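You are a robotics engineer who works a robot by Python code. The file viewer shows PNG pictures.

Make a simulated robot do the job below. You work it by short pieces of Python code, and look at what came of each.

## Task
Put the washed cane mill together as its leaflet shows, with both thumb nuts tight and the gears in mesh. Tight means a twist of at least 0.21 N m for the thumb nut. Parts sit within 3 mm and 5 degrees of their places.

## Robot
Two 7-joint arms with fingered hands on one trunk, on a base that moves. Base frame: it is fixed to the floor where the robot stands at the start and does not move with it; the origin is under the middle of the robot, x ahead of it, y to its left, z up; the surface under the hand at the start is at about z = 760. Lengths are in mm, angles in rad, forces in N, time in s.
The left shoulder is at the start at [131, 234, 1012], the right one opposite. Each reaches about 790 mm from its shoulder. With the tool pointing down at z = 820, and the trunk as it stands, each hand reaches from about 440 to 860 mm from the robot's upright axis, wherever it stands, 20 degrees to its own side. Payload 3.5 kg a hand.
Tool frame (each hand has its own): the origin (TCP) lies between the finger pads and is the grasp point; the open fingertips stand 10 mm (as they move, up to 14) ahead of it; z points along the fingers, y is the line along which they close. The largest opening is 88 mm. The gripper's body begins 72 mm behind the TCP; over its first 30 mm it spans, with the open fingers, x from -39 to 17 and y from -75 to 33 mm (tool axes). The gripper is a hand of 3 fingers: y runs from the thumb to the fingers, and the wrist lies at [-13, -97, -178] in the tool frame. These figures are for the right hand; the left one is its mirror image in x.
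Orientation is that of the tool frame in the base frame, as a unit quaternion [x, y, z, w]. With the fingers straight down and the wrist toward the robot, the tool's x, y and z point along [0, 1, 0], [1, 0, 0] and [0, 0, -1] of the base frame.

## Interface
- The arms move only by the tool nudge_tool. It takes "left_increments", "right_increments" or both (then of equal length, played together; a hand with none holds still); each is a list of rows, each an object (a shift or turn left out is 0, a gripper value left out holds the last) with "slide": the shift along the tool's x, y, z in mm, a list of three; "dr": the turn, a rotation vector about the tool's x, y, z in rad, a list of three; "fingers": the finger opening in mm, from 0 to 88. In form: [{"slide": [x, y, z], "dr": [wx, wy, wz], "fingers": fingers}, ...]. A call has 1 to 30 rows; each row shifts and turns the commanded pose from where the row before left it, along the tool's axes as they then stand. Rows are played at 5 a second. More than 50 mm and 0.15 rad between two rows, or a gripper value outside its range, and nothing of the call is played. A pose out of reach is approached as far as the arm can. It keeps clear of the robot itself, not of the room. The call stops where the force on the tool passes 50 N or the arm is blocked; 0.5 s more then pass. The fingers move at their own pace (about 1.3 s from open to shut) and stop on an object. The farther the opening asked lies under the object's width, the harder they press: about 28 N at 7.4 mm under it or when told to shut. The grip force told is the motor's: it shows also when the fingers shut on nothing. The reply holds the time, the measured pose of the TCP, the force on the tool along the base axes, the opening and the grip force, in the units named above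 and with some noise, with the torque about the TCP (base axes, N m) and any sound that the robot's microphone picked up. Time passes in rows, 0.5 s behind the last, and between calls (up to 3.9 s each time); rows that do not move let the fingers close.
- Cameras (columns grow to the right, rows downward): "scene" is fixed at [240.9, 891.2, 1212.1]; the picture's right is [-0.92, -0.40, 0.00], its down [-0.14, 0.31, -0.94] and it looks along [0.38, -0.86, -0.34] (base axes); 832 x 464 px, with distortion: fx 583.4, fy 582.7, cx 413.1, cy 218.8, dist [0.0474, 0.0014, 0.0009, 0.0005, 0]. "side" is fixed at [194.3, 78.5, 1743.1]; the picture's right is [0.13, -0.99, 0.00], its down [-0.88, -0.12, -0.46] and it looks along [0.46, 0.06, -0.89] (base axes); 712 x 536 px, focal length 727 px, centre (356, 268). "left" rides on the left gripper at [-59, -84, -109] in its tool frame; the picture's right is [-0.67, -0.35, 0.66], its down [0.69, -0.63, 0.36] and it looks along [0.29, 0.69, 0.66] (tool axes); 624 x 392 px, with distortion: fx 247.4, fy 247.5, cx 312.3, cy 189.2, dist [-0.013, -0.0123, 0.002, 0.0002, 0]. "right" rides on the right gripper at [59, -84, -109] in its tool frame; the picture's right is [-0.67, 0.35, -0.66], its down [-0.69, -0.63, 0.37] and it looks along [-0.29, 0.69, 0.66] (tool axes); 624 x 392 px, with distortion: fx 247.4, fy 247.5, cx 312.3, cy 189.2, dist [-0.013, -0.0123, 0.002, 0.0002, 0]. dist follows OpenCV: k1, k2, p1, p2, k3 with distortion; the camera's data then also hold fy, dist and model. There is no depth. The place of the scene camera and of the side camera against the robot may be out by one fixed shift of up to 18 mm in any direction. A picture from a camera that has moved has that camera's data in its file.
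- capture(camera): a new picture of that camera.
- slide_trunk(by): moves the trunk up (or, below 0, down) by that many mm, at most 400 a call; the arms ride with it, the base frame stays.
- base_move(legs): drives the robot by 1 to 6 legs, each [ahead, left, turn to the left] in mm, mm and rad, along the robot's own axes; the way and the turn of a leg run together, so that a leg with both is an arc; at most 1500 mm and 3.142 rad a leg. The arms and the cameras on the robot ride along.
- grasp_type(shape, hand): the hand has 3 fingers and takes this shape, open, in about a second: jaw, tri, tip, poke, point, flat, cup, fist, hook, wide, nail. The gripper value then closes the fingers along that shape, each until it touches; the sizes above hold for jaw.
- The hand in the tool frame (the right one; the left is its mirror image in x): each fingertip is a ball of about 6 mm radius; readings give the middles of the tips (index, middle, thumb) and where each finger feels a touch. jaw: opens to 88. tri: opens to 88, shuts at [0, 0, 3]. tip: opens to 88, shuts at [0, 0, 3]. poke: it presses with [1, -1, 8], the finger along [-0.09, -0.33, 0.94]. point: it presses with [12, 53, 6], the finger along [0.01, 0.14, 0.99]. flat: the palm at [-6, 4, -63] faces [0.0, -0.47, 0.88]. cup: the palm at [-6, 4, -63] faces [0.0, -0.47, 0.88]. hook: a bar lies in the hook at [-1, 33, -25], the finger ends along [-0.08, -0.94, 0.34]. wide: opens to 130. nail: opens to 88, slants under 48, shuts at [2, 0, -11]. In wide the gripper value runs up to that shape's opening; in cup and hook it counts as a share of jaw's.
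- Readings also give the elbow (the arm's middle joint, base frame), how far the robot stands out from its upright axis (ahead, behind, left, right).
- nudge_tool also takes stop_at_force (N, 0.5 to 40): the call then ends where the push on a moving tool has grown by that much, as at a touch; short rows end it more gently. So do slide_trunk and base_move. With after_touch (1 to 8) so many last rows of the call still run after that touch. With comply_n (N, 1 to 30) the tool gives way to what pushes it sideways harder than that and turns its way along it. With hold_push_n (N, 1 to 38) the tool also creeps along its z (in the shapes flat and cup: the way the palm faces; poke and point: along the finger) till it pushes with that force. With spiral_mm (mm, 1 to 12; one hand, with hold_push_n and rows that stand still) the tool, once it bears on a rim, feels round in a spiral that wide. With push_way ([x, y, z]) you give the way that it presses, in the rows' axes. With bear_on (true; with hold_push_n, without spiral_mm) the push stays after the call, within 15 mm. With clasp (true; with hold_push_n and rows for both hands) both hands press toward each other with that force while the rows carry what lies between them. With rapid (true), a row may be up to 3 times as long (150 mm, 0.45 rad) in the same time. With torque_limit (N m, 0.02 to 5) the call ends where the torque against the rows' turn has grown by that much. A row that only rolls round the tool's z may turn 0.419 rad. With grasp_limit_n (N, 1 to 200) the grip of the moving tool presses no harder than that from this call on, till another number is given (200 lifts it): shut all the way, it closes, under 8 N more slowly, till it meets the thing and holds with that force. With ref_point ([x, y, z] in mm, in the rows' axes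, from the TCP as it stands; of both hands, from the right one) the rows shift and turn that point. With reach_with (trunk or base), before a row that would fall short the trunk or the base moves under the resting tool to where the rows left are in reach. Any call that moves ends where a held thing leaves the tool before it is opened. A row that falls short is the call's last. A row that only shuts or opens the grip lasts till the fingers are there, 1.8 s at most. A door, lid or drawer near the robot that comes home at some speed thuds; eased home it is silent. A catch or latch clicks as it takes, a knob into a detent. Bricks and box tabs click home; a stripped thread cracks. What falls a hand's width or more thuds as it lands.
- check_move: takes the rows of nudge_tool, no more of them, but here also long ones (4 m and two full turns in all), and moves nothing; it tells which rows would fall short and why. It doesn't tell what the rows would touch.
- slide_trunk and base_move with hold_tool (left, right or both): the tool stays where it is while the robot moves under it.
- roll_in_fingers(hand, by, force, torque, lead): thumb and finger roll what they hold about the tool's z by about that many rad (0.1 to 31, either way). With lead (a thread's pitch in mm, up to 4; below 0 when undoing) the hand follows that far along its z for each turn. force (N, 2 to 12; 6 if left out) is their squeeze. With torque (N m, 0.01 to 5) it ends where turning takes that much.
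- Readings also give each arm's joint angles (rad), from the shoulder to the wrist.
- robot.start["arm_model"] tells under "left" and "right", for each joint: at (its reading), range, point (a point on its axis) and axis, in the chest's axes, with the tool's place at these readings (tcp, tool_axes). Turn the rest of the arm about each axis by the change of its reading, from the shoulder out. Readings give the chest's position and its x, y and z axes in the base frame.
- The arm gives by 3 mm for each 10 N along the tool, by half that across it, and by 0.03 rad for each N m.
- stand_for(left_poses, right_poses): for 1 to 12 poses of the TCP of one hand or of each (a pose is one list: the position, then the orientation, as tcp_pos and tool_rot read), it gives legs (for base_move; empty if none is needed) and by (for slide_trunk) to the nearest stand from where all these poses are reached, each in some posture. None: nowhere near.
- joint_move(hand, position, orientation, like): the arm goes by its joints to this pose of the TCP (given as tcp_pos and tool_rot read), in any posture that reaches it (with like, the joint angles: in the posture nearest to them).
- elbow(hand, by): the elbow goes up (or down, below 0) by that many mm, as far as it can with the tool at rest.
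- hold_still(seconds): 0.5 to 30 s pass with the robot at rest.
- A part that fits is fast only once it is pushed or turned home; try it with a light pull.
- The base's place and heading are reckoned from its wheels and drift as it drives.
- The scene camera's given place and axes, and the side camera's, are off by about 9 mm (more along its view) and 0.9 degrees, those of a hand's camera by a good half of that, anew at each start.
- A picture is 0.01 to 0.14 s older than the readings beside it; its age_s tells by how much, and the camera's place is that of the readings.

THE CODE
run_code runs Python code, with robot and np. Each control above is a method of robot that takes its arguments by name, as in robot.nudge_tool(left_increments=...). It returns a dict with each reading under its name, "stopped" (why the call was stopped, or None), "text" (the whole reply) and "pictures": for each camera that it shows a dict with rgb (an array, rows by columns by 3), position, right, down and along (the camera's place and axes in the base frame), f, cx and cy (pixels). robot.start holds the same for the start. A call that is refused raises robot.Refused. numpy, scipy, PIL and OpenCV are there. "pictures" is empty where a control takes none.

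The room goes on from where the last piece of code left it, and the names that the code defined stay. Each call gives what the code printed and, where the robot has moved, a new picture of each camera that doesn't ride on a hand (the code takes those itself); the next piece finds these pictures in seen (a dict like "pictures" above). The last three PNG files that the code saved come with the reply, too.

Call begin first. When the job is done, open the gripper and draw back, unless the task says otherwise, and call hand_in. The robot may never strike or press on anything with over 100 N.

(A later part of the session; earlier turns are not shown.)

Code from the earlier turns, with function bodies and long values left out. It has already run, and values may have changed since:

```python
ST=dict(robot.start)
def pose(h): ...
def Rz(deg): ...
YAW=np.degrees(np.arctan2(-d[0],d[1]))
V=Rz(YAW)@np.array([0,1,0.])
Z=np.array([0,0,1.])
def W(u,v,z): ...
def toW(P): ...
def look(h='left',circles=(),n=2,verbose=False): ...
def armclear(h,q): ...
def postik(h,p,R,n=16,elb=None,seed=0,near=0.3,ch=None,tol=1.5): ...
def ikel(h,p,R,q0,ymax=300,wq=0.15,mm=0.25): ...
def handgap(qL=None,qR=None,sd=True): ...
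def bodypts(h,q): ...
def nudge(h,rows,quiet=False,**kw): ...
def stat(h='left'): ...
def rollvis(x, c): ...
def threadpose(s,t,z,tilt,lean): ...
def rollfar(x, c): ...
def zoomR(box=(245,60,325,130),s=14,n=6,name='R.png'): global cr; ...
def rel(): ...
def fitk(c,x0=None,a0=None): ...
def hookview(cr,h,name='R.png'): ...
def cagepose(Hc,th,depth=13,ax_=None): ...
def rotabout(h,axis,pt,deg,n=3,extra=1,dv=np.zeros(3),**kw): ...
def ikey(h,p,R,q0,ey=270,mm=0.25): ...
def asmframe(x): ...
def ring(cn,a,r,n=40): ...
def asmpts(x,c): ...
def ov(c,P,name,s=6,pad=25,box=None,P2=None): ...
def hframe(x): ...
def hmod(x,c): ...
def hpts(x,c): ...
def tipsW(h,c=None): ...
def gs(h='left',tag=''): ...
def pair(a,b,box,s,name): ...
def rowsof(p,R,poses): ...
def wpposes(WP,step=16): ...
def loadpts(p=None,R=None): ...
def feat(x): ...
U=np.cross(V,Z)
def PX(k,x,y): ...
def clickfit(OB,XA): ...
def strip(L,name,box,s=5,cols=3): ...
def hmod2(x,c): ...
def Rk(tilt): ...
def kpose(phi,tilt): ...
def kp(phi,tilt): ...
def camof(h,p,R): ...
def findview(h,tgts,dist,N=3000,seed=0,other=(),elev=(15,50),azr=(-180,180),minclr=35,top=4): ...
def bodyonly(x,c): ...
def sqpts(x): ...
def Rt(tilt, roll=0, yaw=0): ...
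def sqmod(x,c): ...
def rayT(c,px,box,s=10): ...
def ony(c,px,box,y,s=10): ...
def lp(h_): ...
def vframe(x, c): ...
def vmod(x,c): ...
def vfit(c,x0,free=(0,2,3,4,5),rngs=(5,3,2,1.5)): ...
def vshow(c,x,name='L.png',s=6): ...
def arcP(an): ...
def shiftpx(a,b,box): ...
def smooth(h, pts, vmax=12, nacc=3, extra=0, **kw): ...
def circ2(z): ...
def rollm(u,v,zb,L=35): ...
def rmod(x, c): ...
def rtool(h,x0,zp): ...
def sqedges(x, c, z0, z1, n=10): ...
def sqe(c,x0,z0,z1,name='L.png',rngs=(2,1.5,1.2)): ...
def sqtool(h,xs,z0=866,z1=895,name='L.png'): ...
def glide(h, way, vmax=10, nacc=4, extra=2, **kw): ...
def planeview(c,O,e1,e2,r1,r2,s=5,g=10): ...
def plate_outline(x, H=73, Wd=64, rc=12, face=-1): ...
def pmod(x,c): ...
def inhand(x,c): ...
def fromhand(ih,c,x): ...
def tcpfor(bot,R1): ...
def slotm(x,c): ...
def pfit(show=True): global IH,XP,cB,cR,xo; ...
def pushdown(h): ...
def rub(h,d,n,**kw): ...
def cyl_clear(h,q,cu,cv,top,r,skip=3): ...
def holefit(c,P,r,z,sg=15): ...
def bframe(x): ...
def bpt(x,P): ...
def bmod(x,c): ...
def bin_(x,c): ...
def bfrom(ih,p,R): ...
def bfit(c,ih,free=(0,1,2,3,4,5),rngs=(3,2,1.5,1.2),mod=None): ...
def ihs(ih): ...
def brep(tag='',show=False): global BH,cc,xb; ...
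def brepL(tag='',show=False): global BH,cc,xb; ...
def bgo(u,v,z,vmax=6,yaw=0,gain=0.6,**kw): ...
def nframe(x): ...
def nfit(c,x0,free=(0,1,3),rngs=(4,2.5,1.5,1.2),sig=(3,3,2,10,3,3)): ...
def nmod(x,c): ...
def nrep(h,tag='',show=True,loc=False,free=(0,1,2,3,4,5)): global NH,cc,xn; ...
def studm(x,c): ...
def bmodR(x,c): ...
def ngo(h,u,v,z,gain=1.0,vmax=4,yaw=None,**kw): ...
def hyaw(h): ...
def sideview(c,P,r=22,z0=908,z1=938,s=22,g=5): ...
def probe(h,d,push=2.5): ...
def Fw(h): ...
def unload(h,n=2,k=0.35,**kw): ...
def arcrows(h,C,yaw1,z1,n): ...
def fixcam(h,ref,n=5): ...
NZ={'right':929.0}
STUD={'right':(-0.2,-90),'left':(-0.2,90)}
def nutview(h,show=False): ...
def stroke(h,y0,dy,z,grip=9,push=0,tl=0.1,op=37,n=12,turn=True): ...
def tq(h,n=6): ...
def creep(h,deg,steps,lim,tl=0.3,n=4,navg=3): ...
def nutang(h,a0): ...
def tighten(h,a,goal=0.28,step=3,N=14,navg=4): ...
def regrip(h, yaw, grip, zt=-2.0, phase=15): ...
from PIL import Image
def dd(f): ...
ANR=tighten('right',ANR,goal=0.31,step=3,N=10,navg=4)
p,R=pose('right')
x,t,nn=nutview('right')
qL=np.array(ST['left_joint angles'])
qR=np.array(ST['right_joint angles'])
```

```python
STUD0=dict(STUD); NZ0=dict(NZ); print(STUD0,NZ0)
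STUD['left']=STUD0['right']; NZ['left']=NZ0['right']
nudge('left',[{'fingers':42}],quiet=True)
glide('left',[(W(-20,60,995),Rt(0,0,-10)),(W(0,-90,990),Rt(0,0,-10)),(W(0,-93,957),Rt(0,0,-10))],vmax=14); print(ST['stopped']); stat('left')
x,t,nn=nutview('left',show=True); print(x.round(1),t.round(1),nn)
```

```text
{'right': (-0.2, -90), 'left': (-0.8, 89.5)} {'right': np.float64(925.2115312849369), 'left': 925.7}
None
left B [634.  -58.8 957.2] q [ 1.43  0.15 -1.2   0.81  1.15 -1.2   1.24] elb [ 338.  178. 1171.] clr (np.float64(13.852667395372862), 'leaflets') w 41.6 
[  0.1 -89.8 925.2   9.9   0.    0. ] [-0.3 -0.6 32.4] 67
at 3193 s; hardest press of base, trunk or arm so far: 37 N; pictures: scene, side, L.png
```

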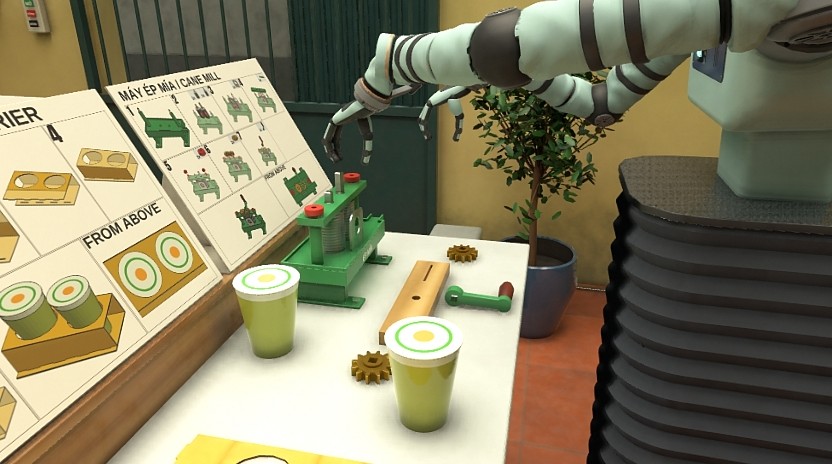

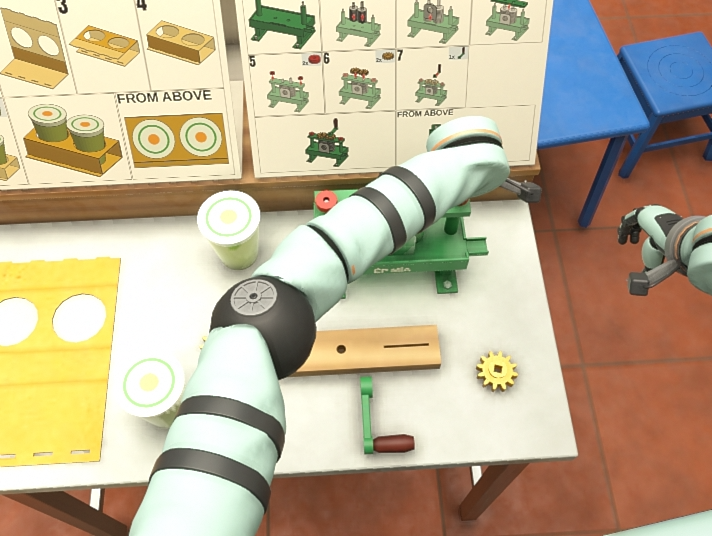

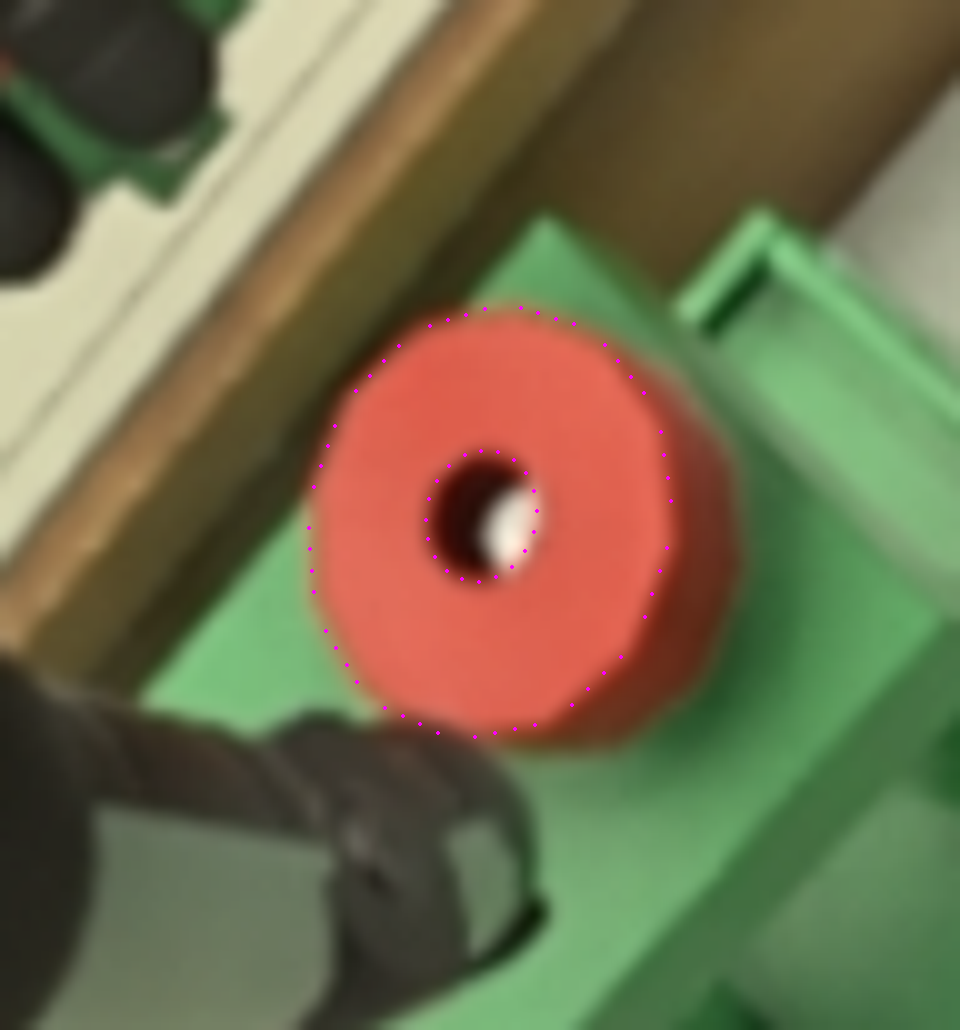

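```python
p,R=pose('left')
d=R@np.array([t[0],t[1]+0.3,0])
glide('left',[(p+d+Z*(-(t[2]-6)),R)],vmax=6,stop_at_force=4)
print(ST['stopped'])
x,t,nn=nutview('left'); print(x.round(1),t.round(1),nn)
if not ST['stopped']:
    p,R=pose('left')
    glide('left',[(p+R@np.array([t[0],t[1]+0.3,t[2]+1.0]),R)],vmax=3,stop_at_force=3)
    print(ST['stopped'])
    ANR=regrip('left',-8,22,zt=-1.5)
    ANR=tighten('left',ANR,goal=0.31,step=3,N=5,navg=4)
```

```text
None
[ -0.  -90.  925.2   9.    0.    0. ] [-0.7 -2.3  4.4] 67
None
nut [ -0.5 -89.9 925.2   7.5] t [ 0.2 -0.9 -1. ] yaw -9 F [-0.1  0.1  0.4] T0 [-0.   -0.01  0.  ]
 z 924.7 w 19.7 gf 17.3 [[-7.4, 16.7, 2.7], [7.6, 15.9, 2.8], [0.8, -16.5, 2.0]] [[-6.4, 13.3, 2.6], [6.6, 12.9, 3.3], [0.1, -13.6, 2.1]] [ 0.3  0.3 -0.1] 
yaw -11.7 Tz 0.020+-0.01 nut 5.0 F [2.1 2.9 0.6] gf 22.1 [[-7.5, 15.7, 4.9], [6.8, 17.0, 3.3], [0.0, -16.9, 2.0]] 
yaw -14.4 Tz -0.002+-0.01 nut 7.1 F [ 2.   0.1 -0.1] gf 22.2 [[-7.1, 17.0, 2.7], [6.7, 16.0, 2.8], [-0.1, -17.2, 1.6]] 
yaw -17.2 Tz 0.088+-0.01 nut 5.2 F [2.6 1.9 0.3] gf 21.2 [[-7.1, 17.0, 2.7], [6.1, 15.2, 2.9], [1.1, -17.3, 2.0]] 
yaw -20.9 Tz 0.138+-0.02 nut 2.6 F [3.  0.9 0.2] gf 22.1 [[-7.1, 17.0, 2.7], [6.1, 15.2, 2.9], [0.6, -16.2, 2.4]] 
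yaw -23.5 Tz 0.140+-0.03 nut 0.7 F [1.4 2.6 0.7] gf 22.6 [[-7.1, 17.0, 2.7], [7.6, 14.5, 2.7], [-0.4, -17.0, 1.5]]
at 3218 s; hardest press of base, trunk or arm so far: 37 N; pictures: scene, side
```

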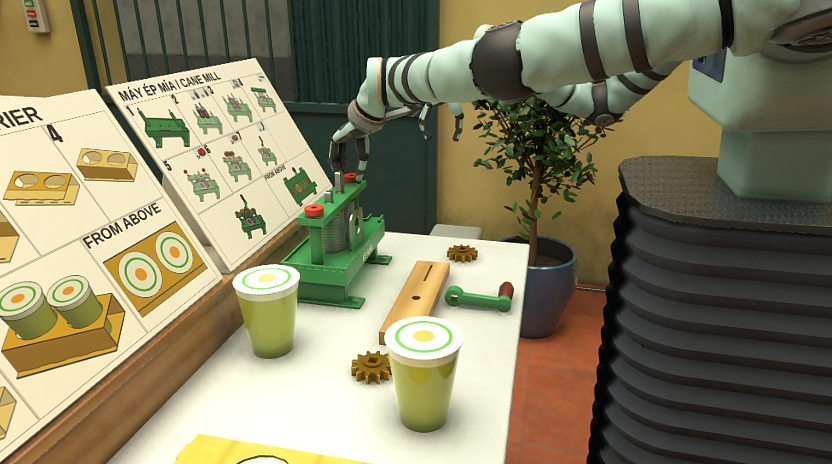

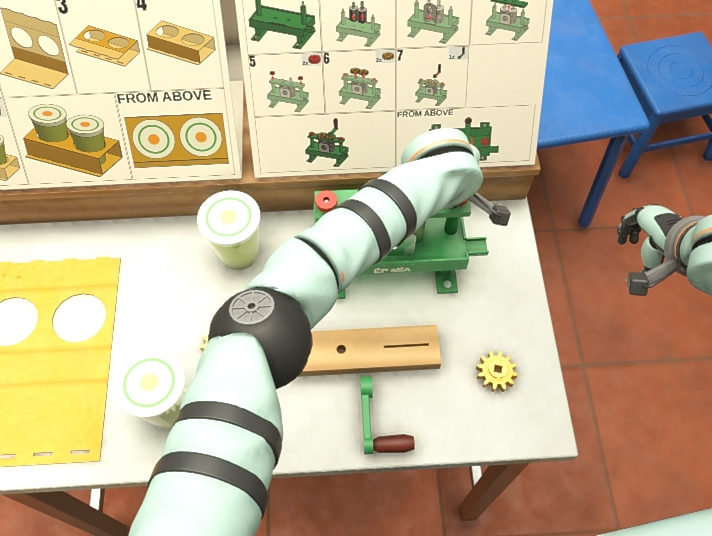

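```python
ANR=tighten('left',ANR,goal=0.31,step=3,N=7,navg=4)
stat('left')
```

```text
yaw -26.2 Tz 0.250+-0.02 nut 2.1 F [ 1.7  3.3 -0.4] gf 22.6 [[-8.6, 17.4, 3.2], [7.6, 14.5, 2.7], [-0.4, -17.0, 1.5]] 
yaw -29.2 Tz 0.258+-0.03 nut 3.6 F [ 0.5  2.6 -0.2] gf 22.1 [[-8.6, 17.4, 3.2], [7.7, 13.1, 2.2], [-0.4, -17.0, 1.5]] 
yaw -32.2 Tz 0.280+-0.02 nut 2.6 F [0.1 3.3 0.3] gf 22.4 [[-7.0, 17.1, 3.1], [7.7, 13.1, 2.2], [-0.1, -16.7, 2.1]] 
yaw -35.2 Tz 0.322+-0.01 nut 1.2 F [3.1 0.1 0. ] gf 22.2 [[-7.0, 17.9, 2.9], [6.7, 12.9, 3.6], [-0.1, -16.1, 1.8]] 
left B [636.7 -55.  923.1] q [ 1.35  0.16 -1.14  0.7   1.36 -0.92  0.47] elb [ 338.  189. 1155.] clr (np.float64(-15.0), 'nutR') w 18.3
at 3229 s; hardest press of base, trunk or arm so far: 37 N; pictures: scene, side
```

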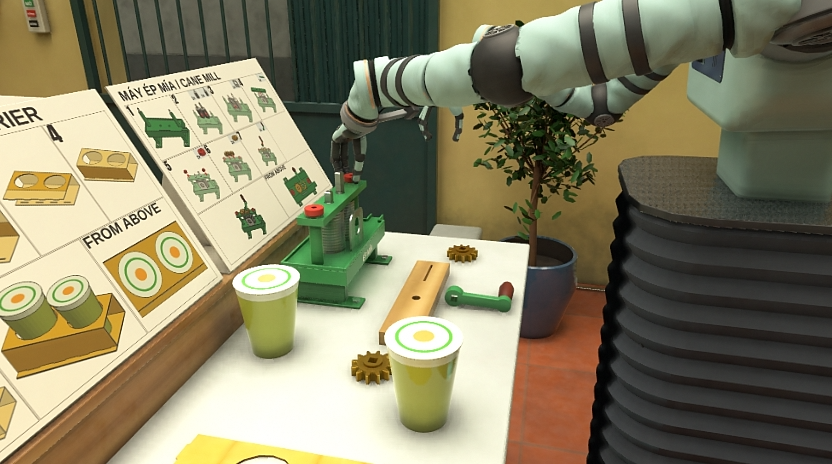

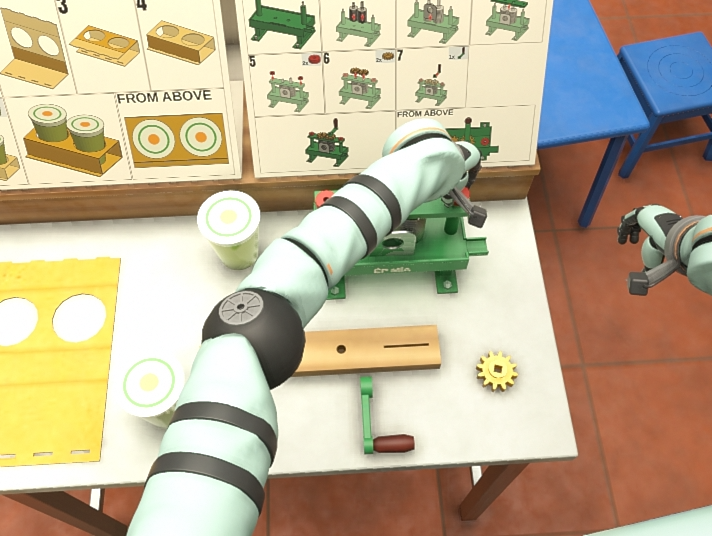

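```python
print(tq('left',8))
print([round(nutang('left',2),1) for i in range(3)])
nudge('left',[{'fingers':42},{},{}]); print(ST['stopped'])
print([round(nutang('left',2),1) for i in range(3)])
p,R=pose('left')
glide('left',[(p+Z*35,R)],vmax=6,stop_at_force=5); print(ST['stopped'])
print([round(nutang('left',2),1) for i in range(3)])
glide('left',[(W(0,-93,957),Rt(0,0,-10))],vmax=8)
print([round(nutang('left',2),1) for i in range(3)])
x,t,nn=nutview('left',show=True); print(x.round(1),t.round(1),nn)
```

```text
(array([ 0.02, -0.02,  0.32]), array([0.02, 0.01, 0.02]))
[np.float64(-0.6), np.float64(-0.2), np.float64(0.3)]
left t=3235.2 p [756.75  16.8  924.1 ] yaw/pitch/roll [-25.39  -0.44   0.25] F [ 0.09 -0.3  -0.3 ] T [-0.   -0.01  0.01] w 42.2 gf 0.1  
None
[np.float64(3.7), np.float64(4.5), np.float64(5.2)]
None
[np.float64(4.9), np.float64(4.8), np.float64(5.0)]
[np.float64(4.0), np.float64(4.9), np.float64(5.9)]
[ -0.1 -89.7 925.2   4.5   0.    0. ] [ 2.3 -0.2 32.9] 62
at 3241 s; hardest press of base, trunk or arm so far: 37 N; pictures: scene, side, L.png
```

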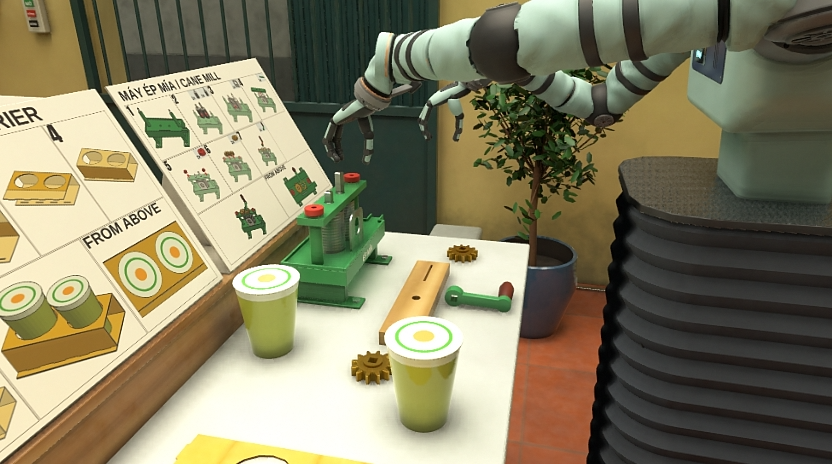

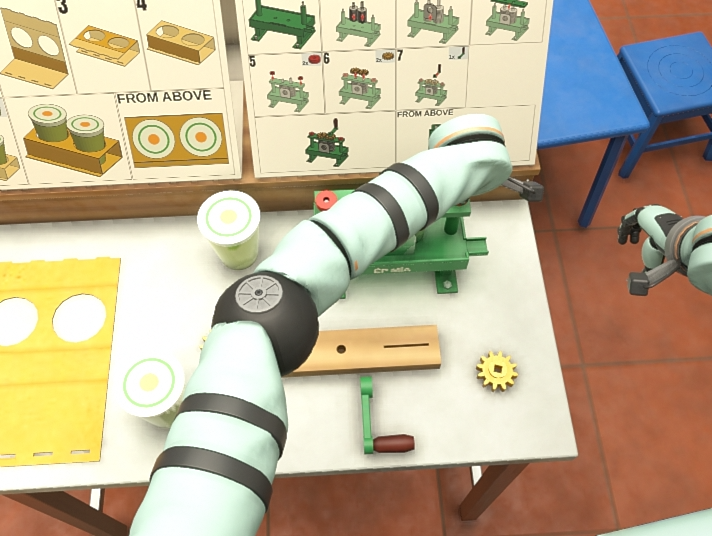

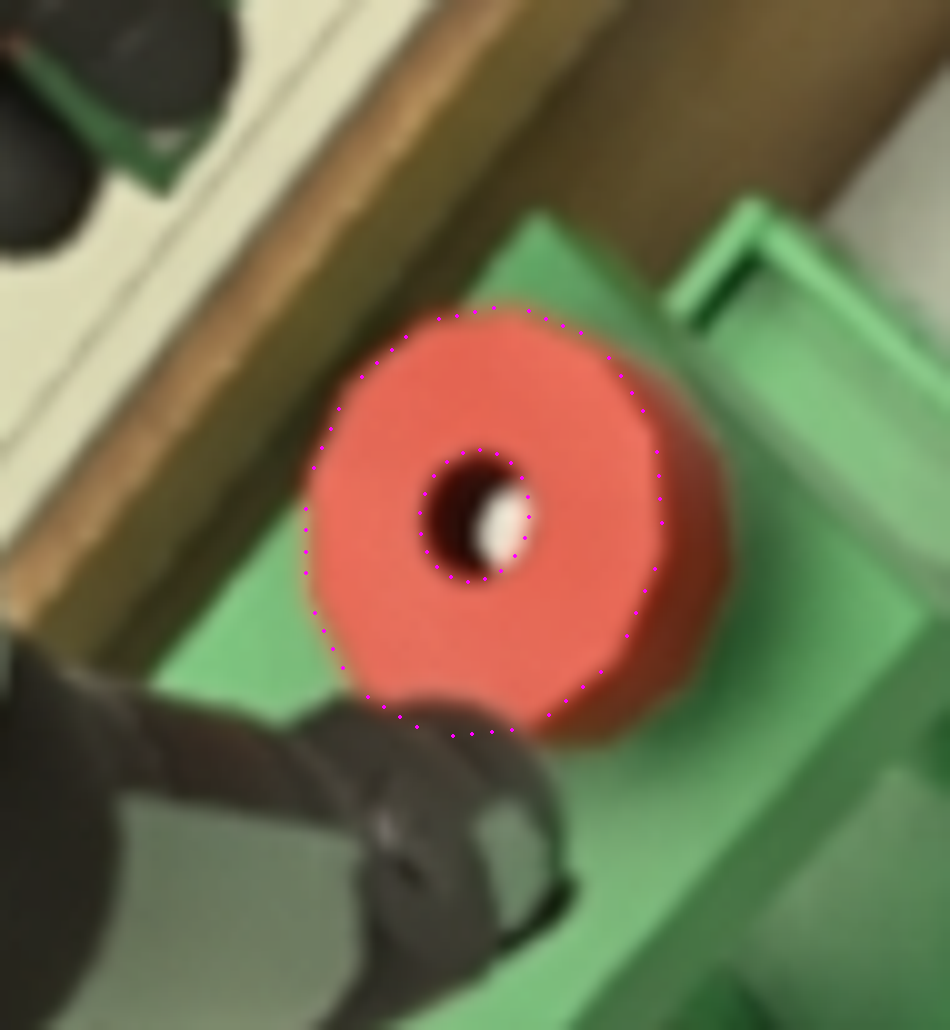

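```python
STUD.update(STUD0); NZ.update(NZ0)
dd(sqedges); dd(planeview)
glide('left',[(W(0,-90,985),Rt(0,0,-10)),(W(-5,-5,985),Rt(0,0,-10)),(W(0,15,965),Rt(0,0,-10))],vmax=12); print(ST['stopped'])
cA=look('left',n=5)
print(toW(np.array(cA['position'])))
r1=sqe(cA,[0,26,-1,11],914,926,'L.png'); r2=sqe(cA,[0,-26,-15,11],914,943,'R.png'); print(r1,r2)
```

```text
sqedges : ((1, 1), (1, -1), (-1, -1), (-1, 1)) get_iter a b swap build_list swap get_iter for_iter unpack_sequence =>a, b; W + NULL x 0 binary_subscr x 1 binary_subscr 0 ()3 Rz + NULL YAW x 2 binary_subscr + ()1 np .array + NULL|self a, x 3 binary_subscr * 2 / b, x 3 binary_subscr * 2 / 0 build_list ()1 @ + list_append jump_backward end_for =>cs; =>a; =>b; cs get_iter P swap build_list swap get_iter for_iter =>P; np .linalg .norm + NULL|self P, c 'position' binary_subscr - None 2 binary_slice ()1 list_append jump_backward end_for =>d; =>P; int + NULL np .argmax + NULL|self d ()1 ()1 =>far, c; 'rgb' binary_subscr .astype + NULL|self float ()1 =>im; enumerate + NULL cs ()1 get_iter i P z swap build_list swap get_iter for_iter unpack_sequence =>i, P; i, far bool(!=) pop_jump_if_true jump_backward np .array + NULL|self np .linspace + NULL|self z0, z1 n ()3 get_iter z swap build_list swap get_iter for_iter =>z, P; Z z * + list_append jump_backward end_for swap =>z; ()1 im 8 build_tuple list_append jump_backward end_for swap =>z; =>P; =>i; return_value swap swap =>b; =>a; reraise swap swap =>P; reraise swap swap =>z; reraise swap swap =>z; =>P; =>i; reraise

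planeview : r1 0 binary_subscr np .arange + NULL|self int + NULL r1 1 binary_subscr r1 0 binary_subscr - s * ()1 ()1 s / + =>a, r2; 0 binary_subscr np .arange + NULL|self int + NULL r2 1 binary_subscr r2 0 binary_subscr - s * ()1 ()1 s / + =>b; np .meshgrid + NULL|self a, b ()2 unpack_sequence =>A, Bb; proj + NULL c, O A .reshape + NULL|self -1 1 ()2 e1 * + Bb .reshape + NULL|self -1 1 ()2 e2 * + ()2 .astype + NULL|self np .float32 ()1 =>px_; cv2 .remap + NULL|self c 'rgb' binary_subscr px_ None None build_slice 0 build_tuple binary_subscr .reshape + NULL|self A .shape ()1 px_ None None build_slice 1 build_tuple binary_subscr .reshape + NULL|self A .shape ()1 cv2 .INTER_CUBIC ()4 =>im; g to_bool pop_jump_if_fals range + NULL int + NULL np .ceil + NULL|self r1 0 binary_subscr g / ()1 g * ()1 int + NULL r1 1 binary_subscr ()1 g ()3 get_iter for_iter =>t; int + NULL t, r1 0 binary_subscr - s * ()1 =>k; (255, 0, 255) im None None 7 build_slice k build_tuple =>; cv2 .putText + NULL|self im str + NULL t ()1 k 2 + 10 build_tuple 0 0.35 (255, 0, 0) 1 ()7 jump_backward end_for range + NULL int + NULL np .ceil + NULL|self r2 0 binary_subscr g / ()1 g * ()1 int + NULL r2 1 binary_subscr ()1 g ()3 get_iter for_iter =>t; int + NULL t, r2 0 binary_subscr - s * ()1 =>k; (255, 0, 255) im, k None None 7 build_slice build_tuple =>; cv2 .putText + NULL|self im str + NULL t ()1 2 k 2 - build_tuple 0 0.35 (255, 0, 0) 1 ()7 jump_backward end_for im return_value

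None
[ -93.52  -24.4  1077.66]
n 27 med 0.31
n 34 med 0.12
[-7.36 22.38 11.52 11.  ] [ -1.79 -26.63 -12.28  11.  ]
at 3244 s; hardest press of base, trunk or arm so far: 37 N; pictures: scene, side, L.png, R.png
```

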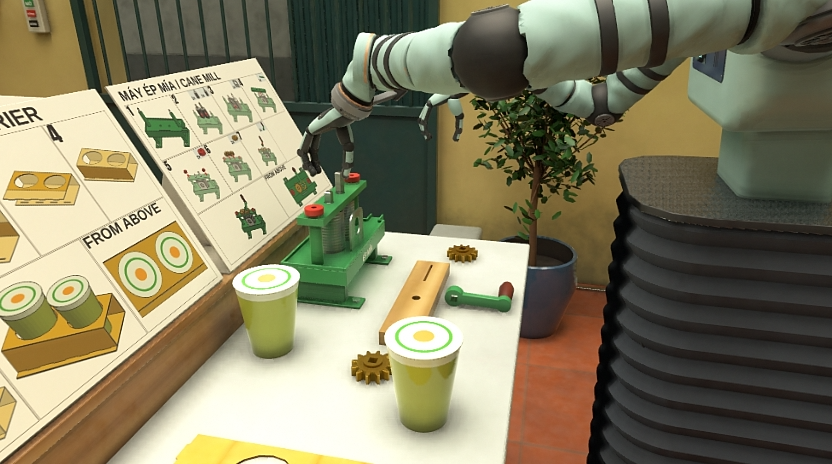

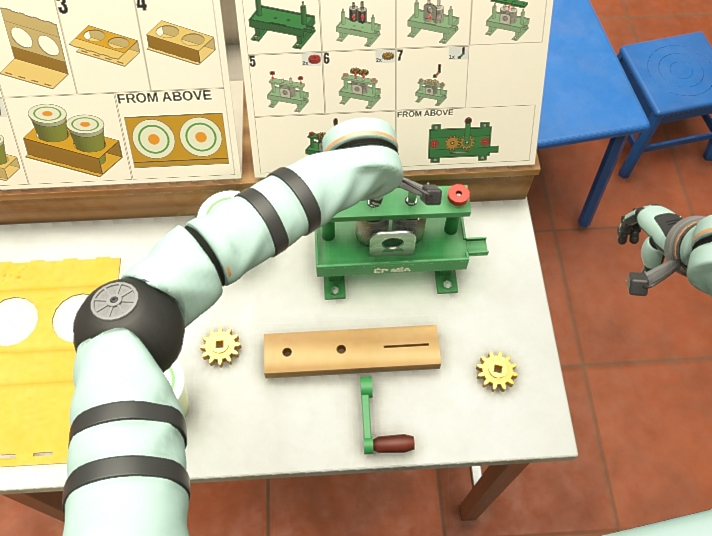

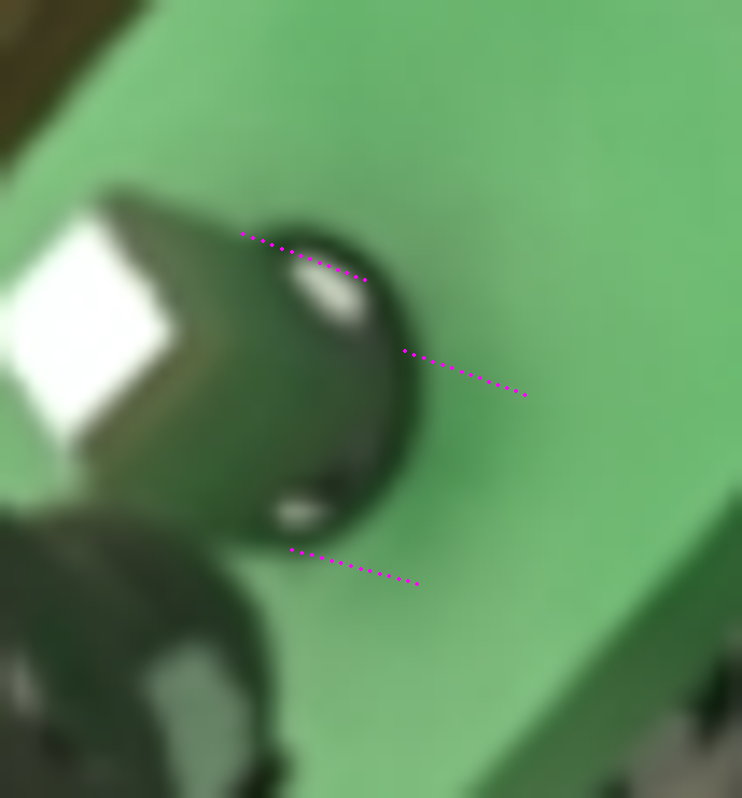

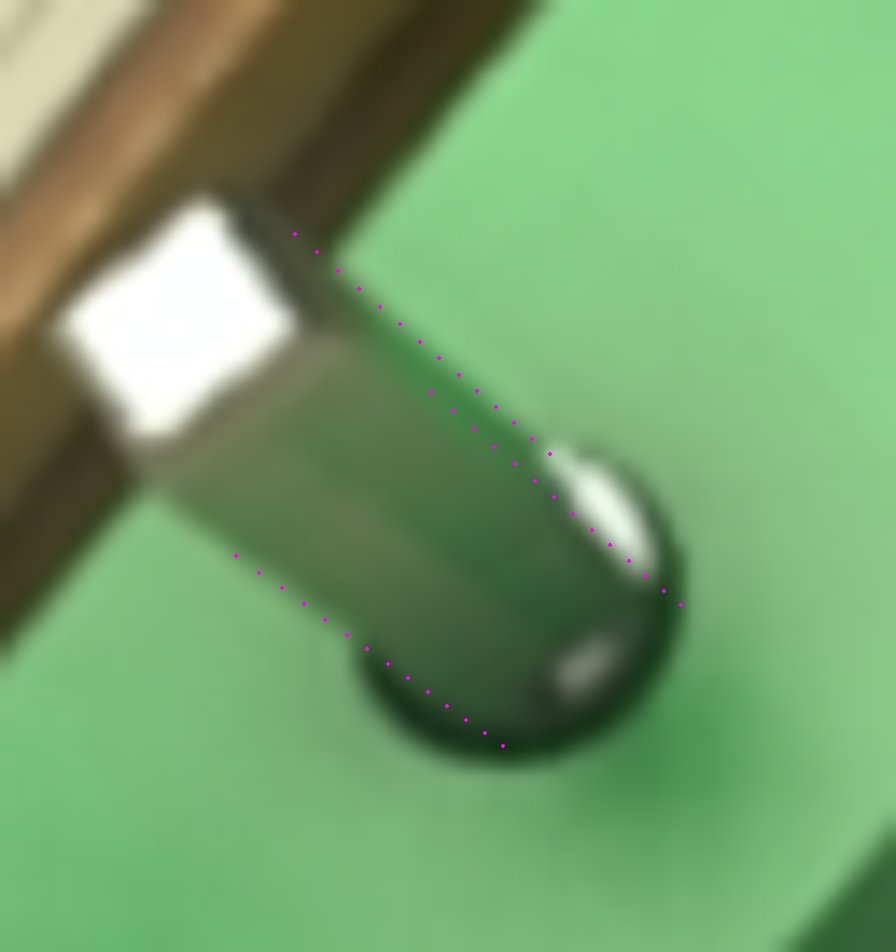

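```python
import cv2
def topsq(x,c):
    u,v,z,a,s=x
    out=[]
    im=c['rgb'].astype(float).mean(2)
    for k in range(4):
        Rr=Rz(YAW+a+90*k)
        out.append((np.array([W(u,v,z)+Rr@np.array([s/2,t*s/2,0]) for t in np.linspace(-.65,.65,7)]),im,-1))
    return out
def topfit(c,u,v,z,a,show=None,sz=8):
    s=20;r=10
    c2=dict(c); c2['rgb']=np.clip(c['rgb'],0,255).astype(np.uint8)
    im=planeview(c2,W(u,v,z),-V,-U,(-r,r),(-r,r),s=s,g=0)
    g=im.astype(float).min(2)
    hi=np.percentile(g[int(7*s):int(13*s),int(7*s):int(13*s)],80); lo=np.percentile(g,40)
    m=(g>(hi+lo)/2+0.1*(hi-lo)).astype(np.uint8)
    n,lab,st,cen=cv2.connectedComponentsWithStats(m)
    k=lab[r*s,r*s]
    ys,xs=np.nonzero(lab==k)
    dv=-(xs/s-r); du=-(ys/s-r)
    cu,cv_=du.mean(),dv.mean()
    zc=(du-cu)+1j*(dv-cv_)
    ang=np.degrees(np.angle(-(zc**4).sum()))/4
    return np.array([u+cu,v+cv_,ang,np.sqrt(len(xs))/s]),im
a,i1=topfit(cA,0,26,930.5,0); b,i2=topfit(cA,0,-26,948.5,0)
print(a.round(2),b.round(2))
Image.fromarray(np.hstack([i1,i2])).save('L.png')
```

```text
[ 0.32 26.6  -4.64  8.02] [  0.44 -26.66 -15.14   8.05]
at 3244 s; hardest press of base, trunk or arm so far: 37 N; pictures: L.png
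```

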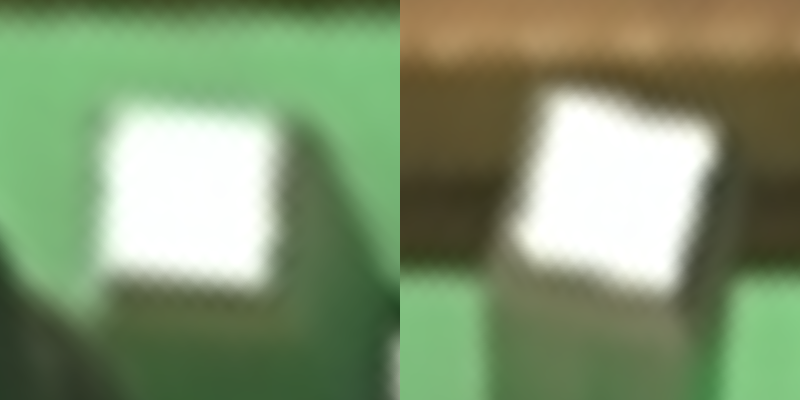

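```python
dd(cyl_clear); dd(bodypts)
qL=np.array(ST['left_joint angles'])
for yaw in (0,15,30,45):
    for z in (860,771):
        q,e,el=ikel('left',W(-141,253,z),Rt(0,0,yaw),qL,ymax=460)
        print(yaw,z,q.round(2),e,el,armclear('left',q),'cup2',cyl_clear('left',q,-223,324,872,45,skip=0),'cup1',cyl_clear('left',q,12,230,872,45,skip=0))
```

```text
cyl_clear : build_list =>out; bodypts + NULL h, q ()2 skip None binary_slice get_iter for_iter unpack_sequence =>P, rr; toW + NULL P ()1 =>w; np .hypot + NULL|self max + NULL np .hypot + NULL|self w 0 binary_subscr cu - w 1 binary_subscr cv - ()2 r - 0 ()2 max + NULL w 2 binary_subscr top - 0 ()2 ()2 rr - =>d, out; .append + NULL|self round + NULL d ()1 ()1 jump_backward end_for out return_value

bodypts : fk + NULL h, q True ()3 unpack_sequence =>p, R; =>ps, h; 'left' bool(==) pop_jump_if_fals -1 jump_forward 1 =>s; ST h '_grip_width' + binary_subscr 2 / 6 + =>hw; 0 hw 0 build_tuple 15 build_tuple 0 hw unary_negative 0 build_tuple 12 build_tuple ((0, 0, 0), 12) ((0, 35, -45), 25) ((0, -35, -55), 28) ((0, -20, -90), 35) -13 s * -60 -135 build_tuple 50 build_tuple 59 s * -84 -109 build_tuple 22 build_tuple build_tuple get_iter v r swap build_list swap get_iter for_iter unpack_sequence =>v, r; p, R np .array + NULL|self v ()1 @ 1.0 * + r build_tuple list_append jump_backward end_for =>pts; =>v; =>r; ps 3 binary_subscr ps 5 binary_subscr 55 build_tuple ps 1 binary_subscr ps 3 binary_subscr 62 build_tuple build_tuple get_iter for_iter unpack_sequence =>a, b_; =>r; pts np .linspace + NULL|self 0 1 6 ()3 get_iter t swap build_list swap get_iter for_iter =>t, a; b_, a - t * + r build_tuple list_append jump_backward end_for swap =>t; += =>pts; jump_backward end_for pts return_value swap swap =>r; =>v; reraise swap swap =>t; reraise

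0 860 [ 1.21  1.19 -1.73  1.83  0.71 -0.84  1.79] 0.0 [ 245.  467. 1214.] (np.float64(0.24452740221008185), 'cup1') cup2 [70, 33, 51, 73, 31, 57, 74, 107, 320, 271, 225, 183, 146, 112, 433, 397, 367, 342, 324, 313] cup1 [68, 124, 98, 57, 123, 116, 161, 196, 475, 420, 366, 313, 261, 211, 599, 564, 533, 506, 484, 468]
0 771 [ 0.69  0.98 -1.19  1.58  0.61 -0.86  1.46] 0.0 [ 203.  456. 1092.] (np.float64(-24.62571488293321), 'cup1') cup2 [70, 33, 51, 67, 12, 14, -12, 63, 232, 180, 131, 87, 51, 23, 431, 383, 336, 294, 257, 225] cup1 [68, 124, 98, 50, 116, 95, 124, 173, 435, 379, 324, 270, 217, 166, 600, 558, 519, 484, 454, 428]
15 860 [ 1.16  1.14 -1.64  1.85  0.82 -1.13  2.06] 0.0 [ 251.  460. 1200.] (np.float64(-2.979680314978282), 'postL') cup2 [66, 39, 51, 67, 37, 60, 77, 121, 304, 257, 215, 177, 144, 116, 433, 394, 360, 332, 311, 297] cup1 [70, 123, 98, 60, 121, 115, 160, 183, 459, 406, 354, 303, 255, 209, 599, 561, 527, 497, 472, 452]
15 771 [ 0.76  0.95 -1.28  1.6   0.62 -1.09  1.86] 0.0 [ 219.  446. 1095.] (np.float64(-25.0), 'cup1') cup2 [66, 39, 51, 61, 20, 19, -3, 84, 223, 173, 127, 87, 54, 32, 431, 381, 334, 289, 250, 216] cup1 [70, 123, 98, 53, 114, 93, 124, 159, 420, 365, 312, 261, 211, 164, 600, 555, 514, 476, 442, 413]
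30 860 [ 0.9   1.05 -1.26  1.82  0.95 -1.52  2.18] 0.0 [ 235.  457. 1141.] (np.float64(-12.46835183200399), 'postL') cup2 [60, 46, 51, 61, 44, 63, 82, 135, 257, 216, 182, 155, 134, 123, 431, 386, 344, 307, 275, 250] cup1 [75, 120, 98, 65, 117, 113, 157, 168, 435, 384, 335, 287, 243, 204, 599, 557, 519, 484, 453, 428]
30 771 [ 0.81  0.89 -1.33  1.58  0.73 -1.33  2.16] 0.0 [ 234.  431. 1093.] (np.float64(-25.0), 'cup1') cup2 [60, 46, 51, 54, 29, 24, 9, 102, 210, 163, 120, 85, 57, 45, 431, 379, 330, 283, 240, 203] cup1 [75, 120, 98, 59, 110, 91, 120, 142, 401, 349, 297, 247, 201, 158, 599, 552, 508, 466, 428, 394]
45 860 [ 0.95  0.98 -1.29  1.77  1.1  -1.75  2.49] 0.0 [ 252.  440. 1138.] (np.float64(-12.081742787391104), 'postL') cup2 [54, 53, 51, 54, 51, 66, 88, 147, 243, 206, 176, 153, 137, 132, 432, 384, 340, 299, 264, 236] cup1 [80, 115, 98, 73, 112, 110, 152, 151, 414, 365, 317, 272, 232, 196, 599, 554, 512, 473, 438, 407]
45 771 [ 0.8   0.82 -1.27  1.52  0.86 -1.57  2.4 ] 0.0 [ 241.  413. 1080.] (np.float64(-21.68351301483156), 'cup1') cup2 [54, 53, 51, 46, 39, 29, 22, 117, 192, 148, 110, 80, 61, 60, 431, 377, 325, 274, 227, 185] cup1 [80, 115, 98, 67, 105, 87, 113, 121, 384, 332, 281, 233, 188, 148, 599, 550, 502, 457, 415, 377]
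at 3244 s; hardest press of base, trunk or arm so far: 37 N; pictures: none, as the robot has not moved
```

```python
glide('left',[(W(-30,60,990),Rt(0,0,0)),(W(-110,230,970),Rt(0,0,20)),(W(-120,250,900),Rt(0,0,30))],vmax=14,stop_at_force=None) if False else None
glide('left',[(W(-30,60,990),Rt(0,0,0)),(W(-110,230,970),Rt(0,0,20)),(W(-120,250,900),Rt(0,0,30))],vmax=14); print(ST['stopped']); stat('left')
glide('right',[(W(-160,-190,930),Rt(0,0,0)),(W(-180,-150,850),Rt(0,0,0))],vmax=14); print(ST['stopped']); stat('right')
cL1=look('left',n=5); cR1=look('right',n=5)
print(cL1.get('dx'),cR1.get('dx'))
def sv(c,name,s=2): Image.fromarray(np.clip(c['rgb'],0,255).astype(np.uint8)).resize((int(624*s),int(392*s)),Image.LANCZOS).save(name)
sv(cL1,'L.png'); sv(cR1,'R.png')
```

```text
None
left B [511.6 281.  898.4] q [ 1.03  1.08 -1.29  1.84  1.08 -1.57  2.18] elb [ 248.  457. 1170.] clr (np.float64(46.15392480772082), 'cup1') w 42.0 
None
right B [ 454.7 -117.7  848.1] q [ 0.38  0.39 -0.61  1.9   0.58 -1.72  1.32] elb [ 155. -327.  964.] clr (np.float64(54.23656807180852), 'gear2') w 44.5 
[0. 0. 0. 0. 0. 0.] [-0.29  0.02 -0.61  0.   -0.    0.  ]
at 3255 s; hardest press of base, trunk or arm so far: 37 N; pictures: scene, side, L.png, R.png
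```

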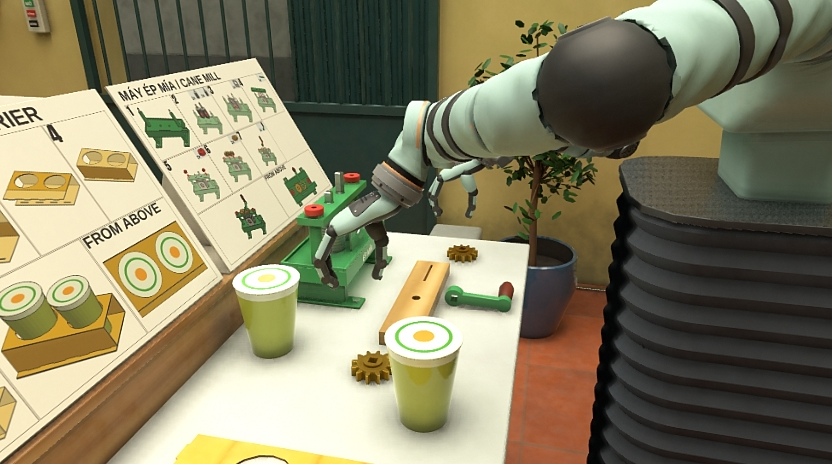

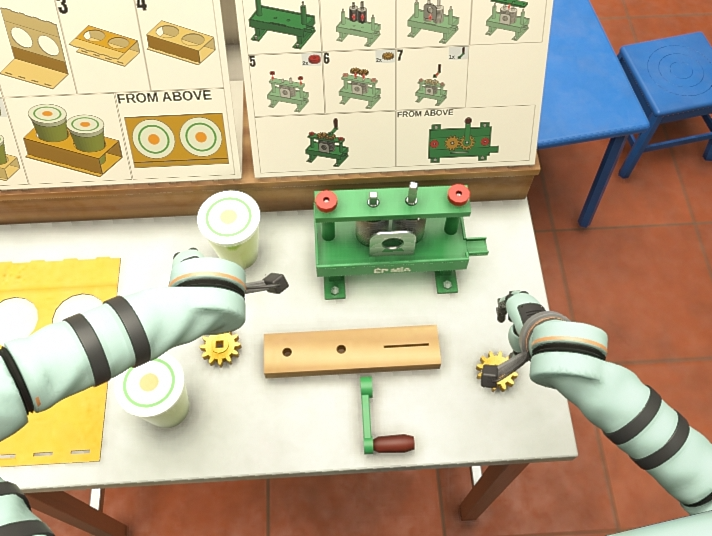

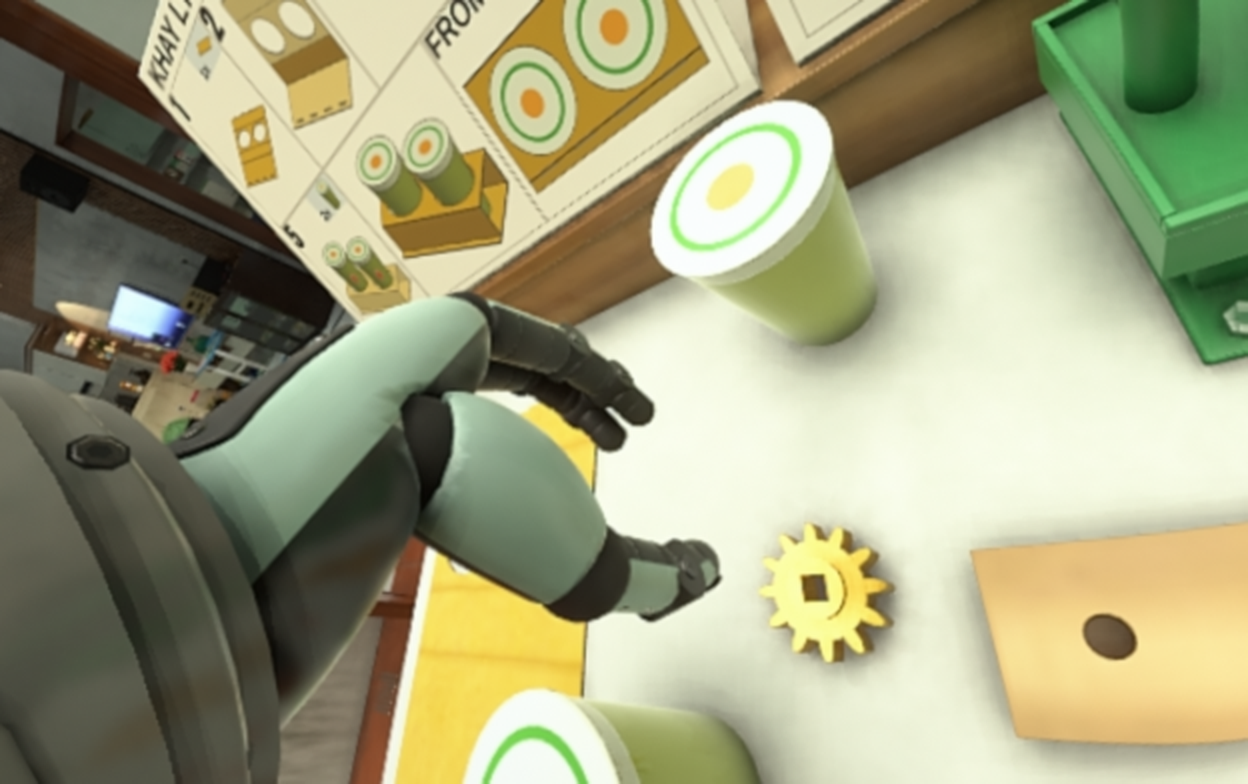

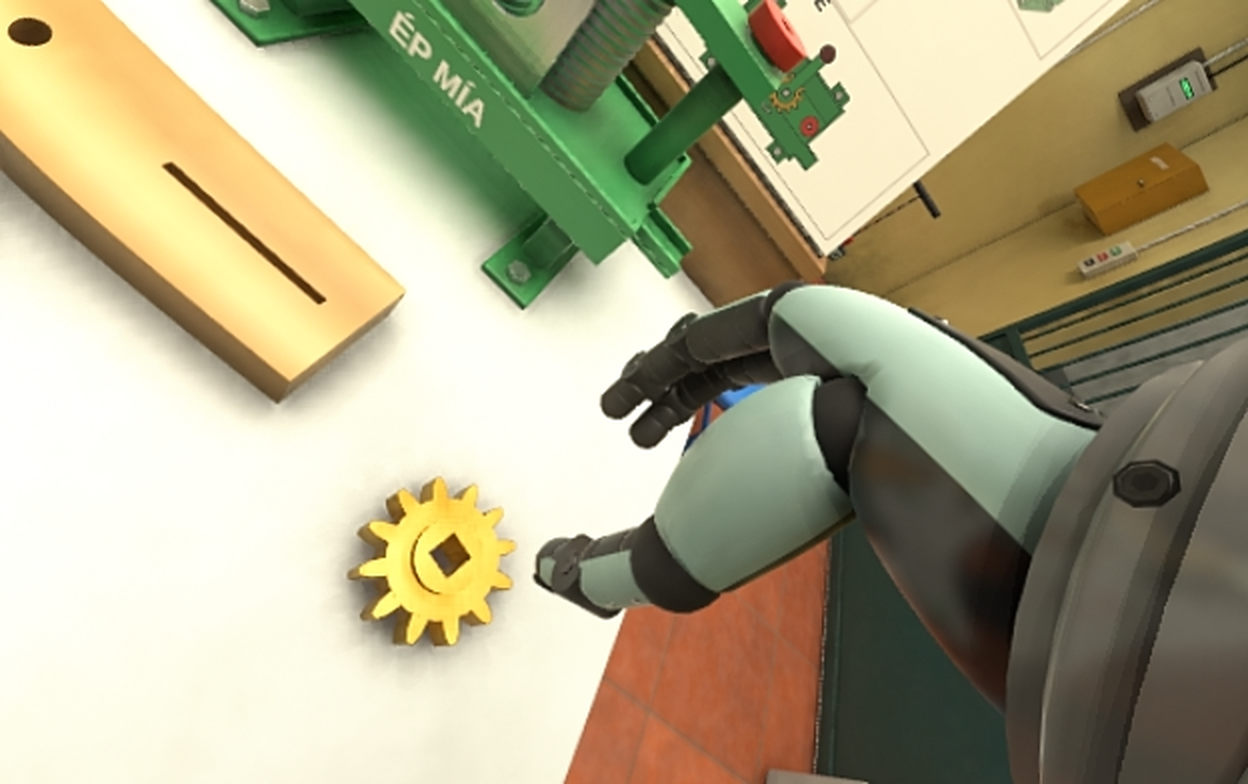

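```python
def u8(c):
    c2=dict(c); c2['rgb']=np.clip(c['rgb'],0,255).astype(np.uint8); return c2
def topv(c,u,v,z,r=36,s=11,g=10): return planeview(u8(c),W(u,v,z),-V,-U,(-r,r),(-r,r),s=s,g=g)
glide('right',[(W(-200,-190,815),Rt(0,0,0))],vmax=10); 
cR2=look('right',n=5); print(cR2['dx'])
glide('right',[(W(-255,-200,815),Rt(20,0,0))],vmax=10); stat('right')
cR3=look('right',n=5); print(cR3['dx'])
Image.fromarray(np.hstack([topv(cR1,-200,-141,772),topv(cR2,-200,-141,772)])).save('R.png')
Image.fromarray(np.hstack([topv(cL1,-141,253,772),topv(cR3,-200,-141,772)])).save('L.png')
sv(cR3,'S.png')
```

```text
[ 0.23 -0.32 -0.3   0.    0.    0.  ]
right B [ 377.7 -168.9  814.6] q [-0.02  0.61 -0.74  2.11 -0.14 -1.19  1.43] elb [  31. -397.  967.] clr (np.float64(30.7601932332733), 'table') w 44.5 
[ 0.21 -0.12 -0.19  0.    0.    0.  ]
at 3260 s; hardest press of base, trunk or arm so far: 37 N; pictures: scene, side, R.png, L.png, S.png
```

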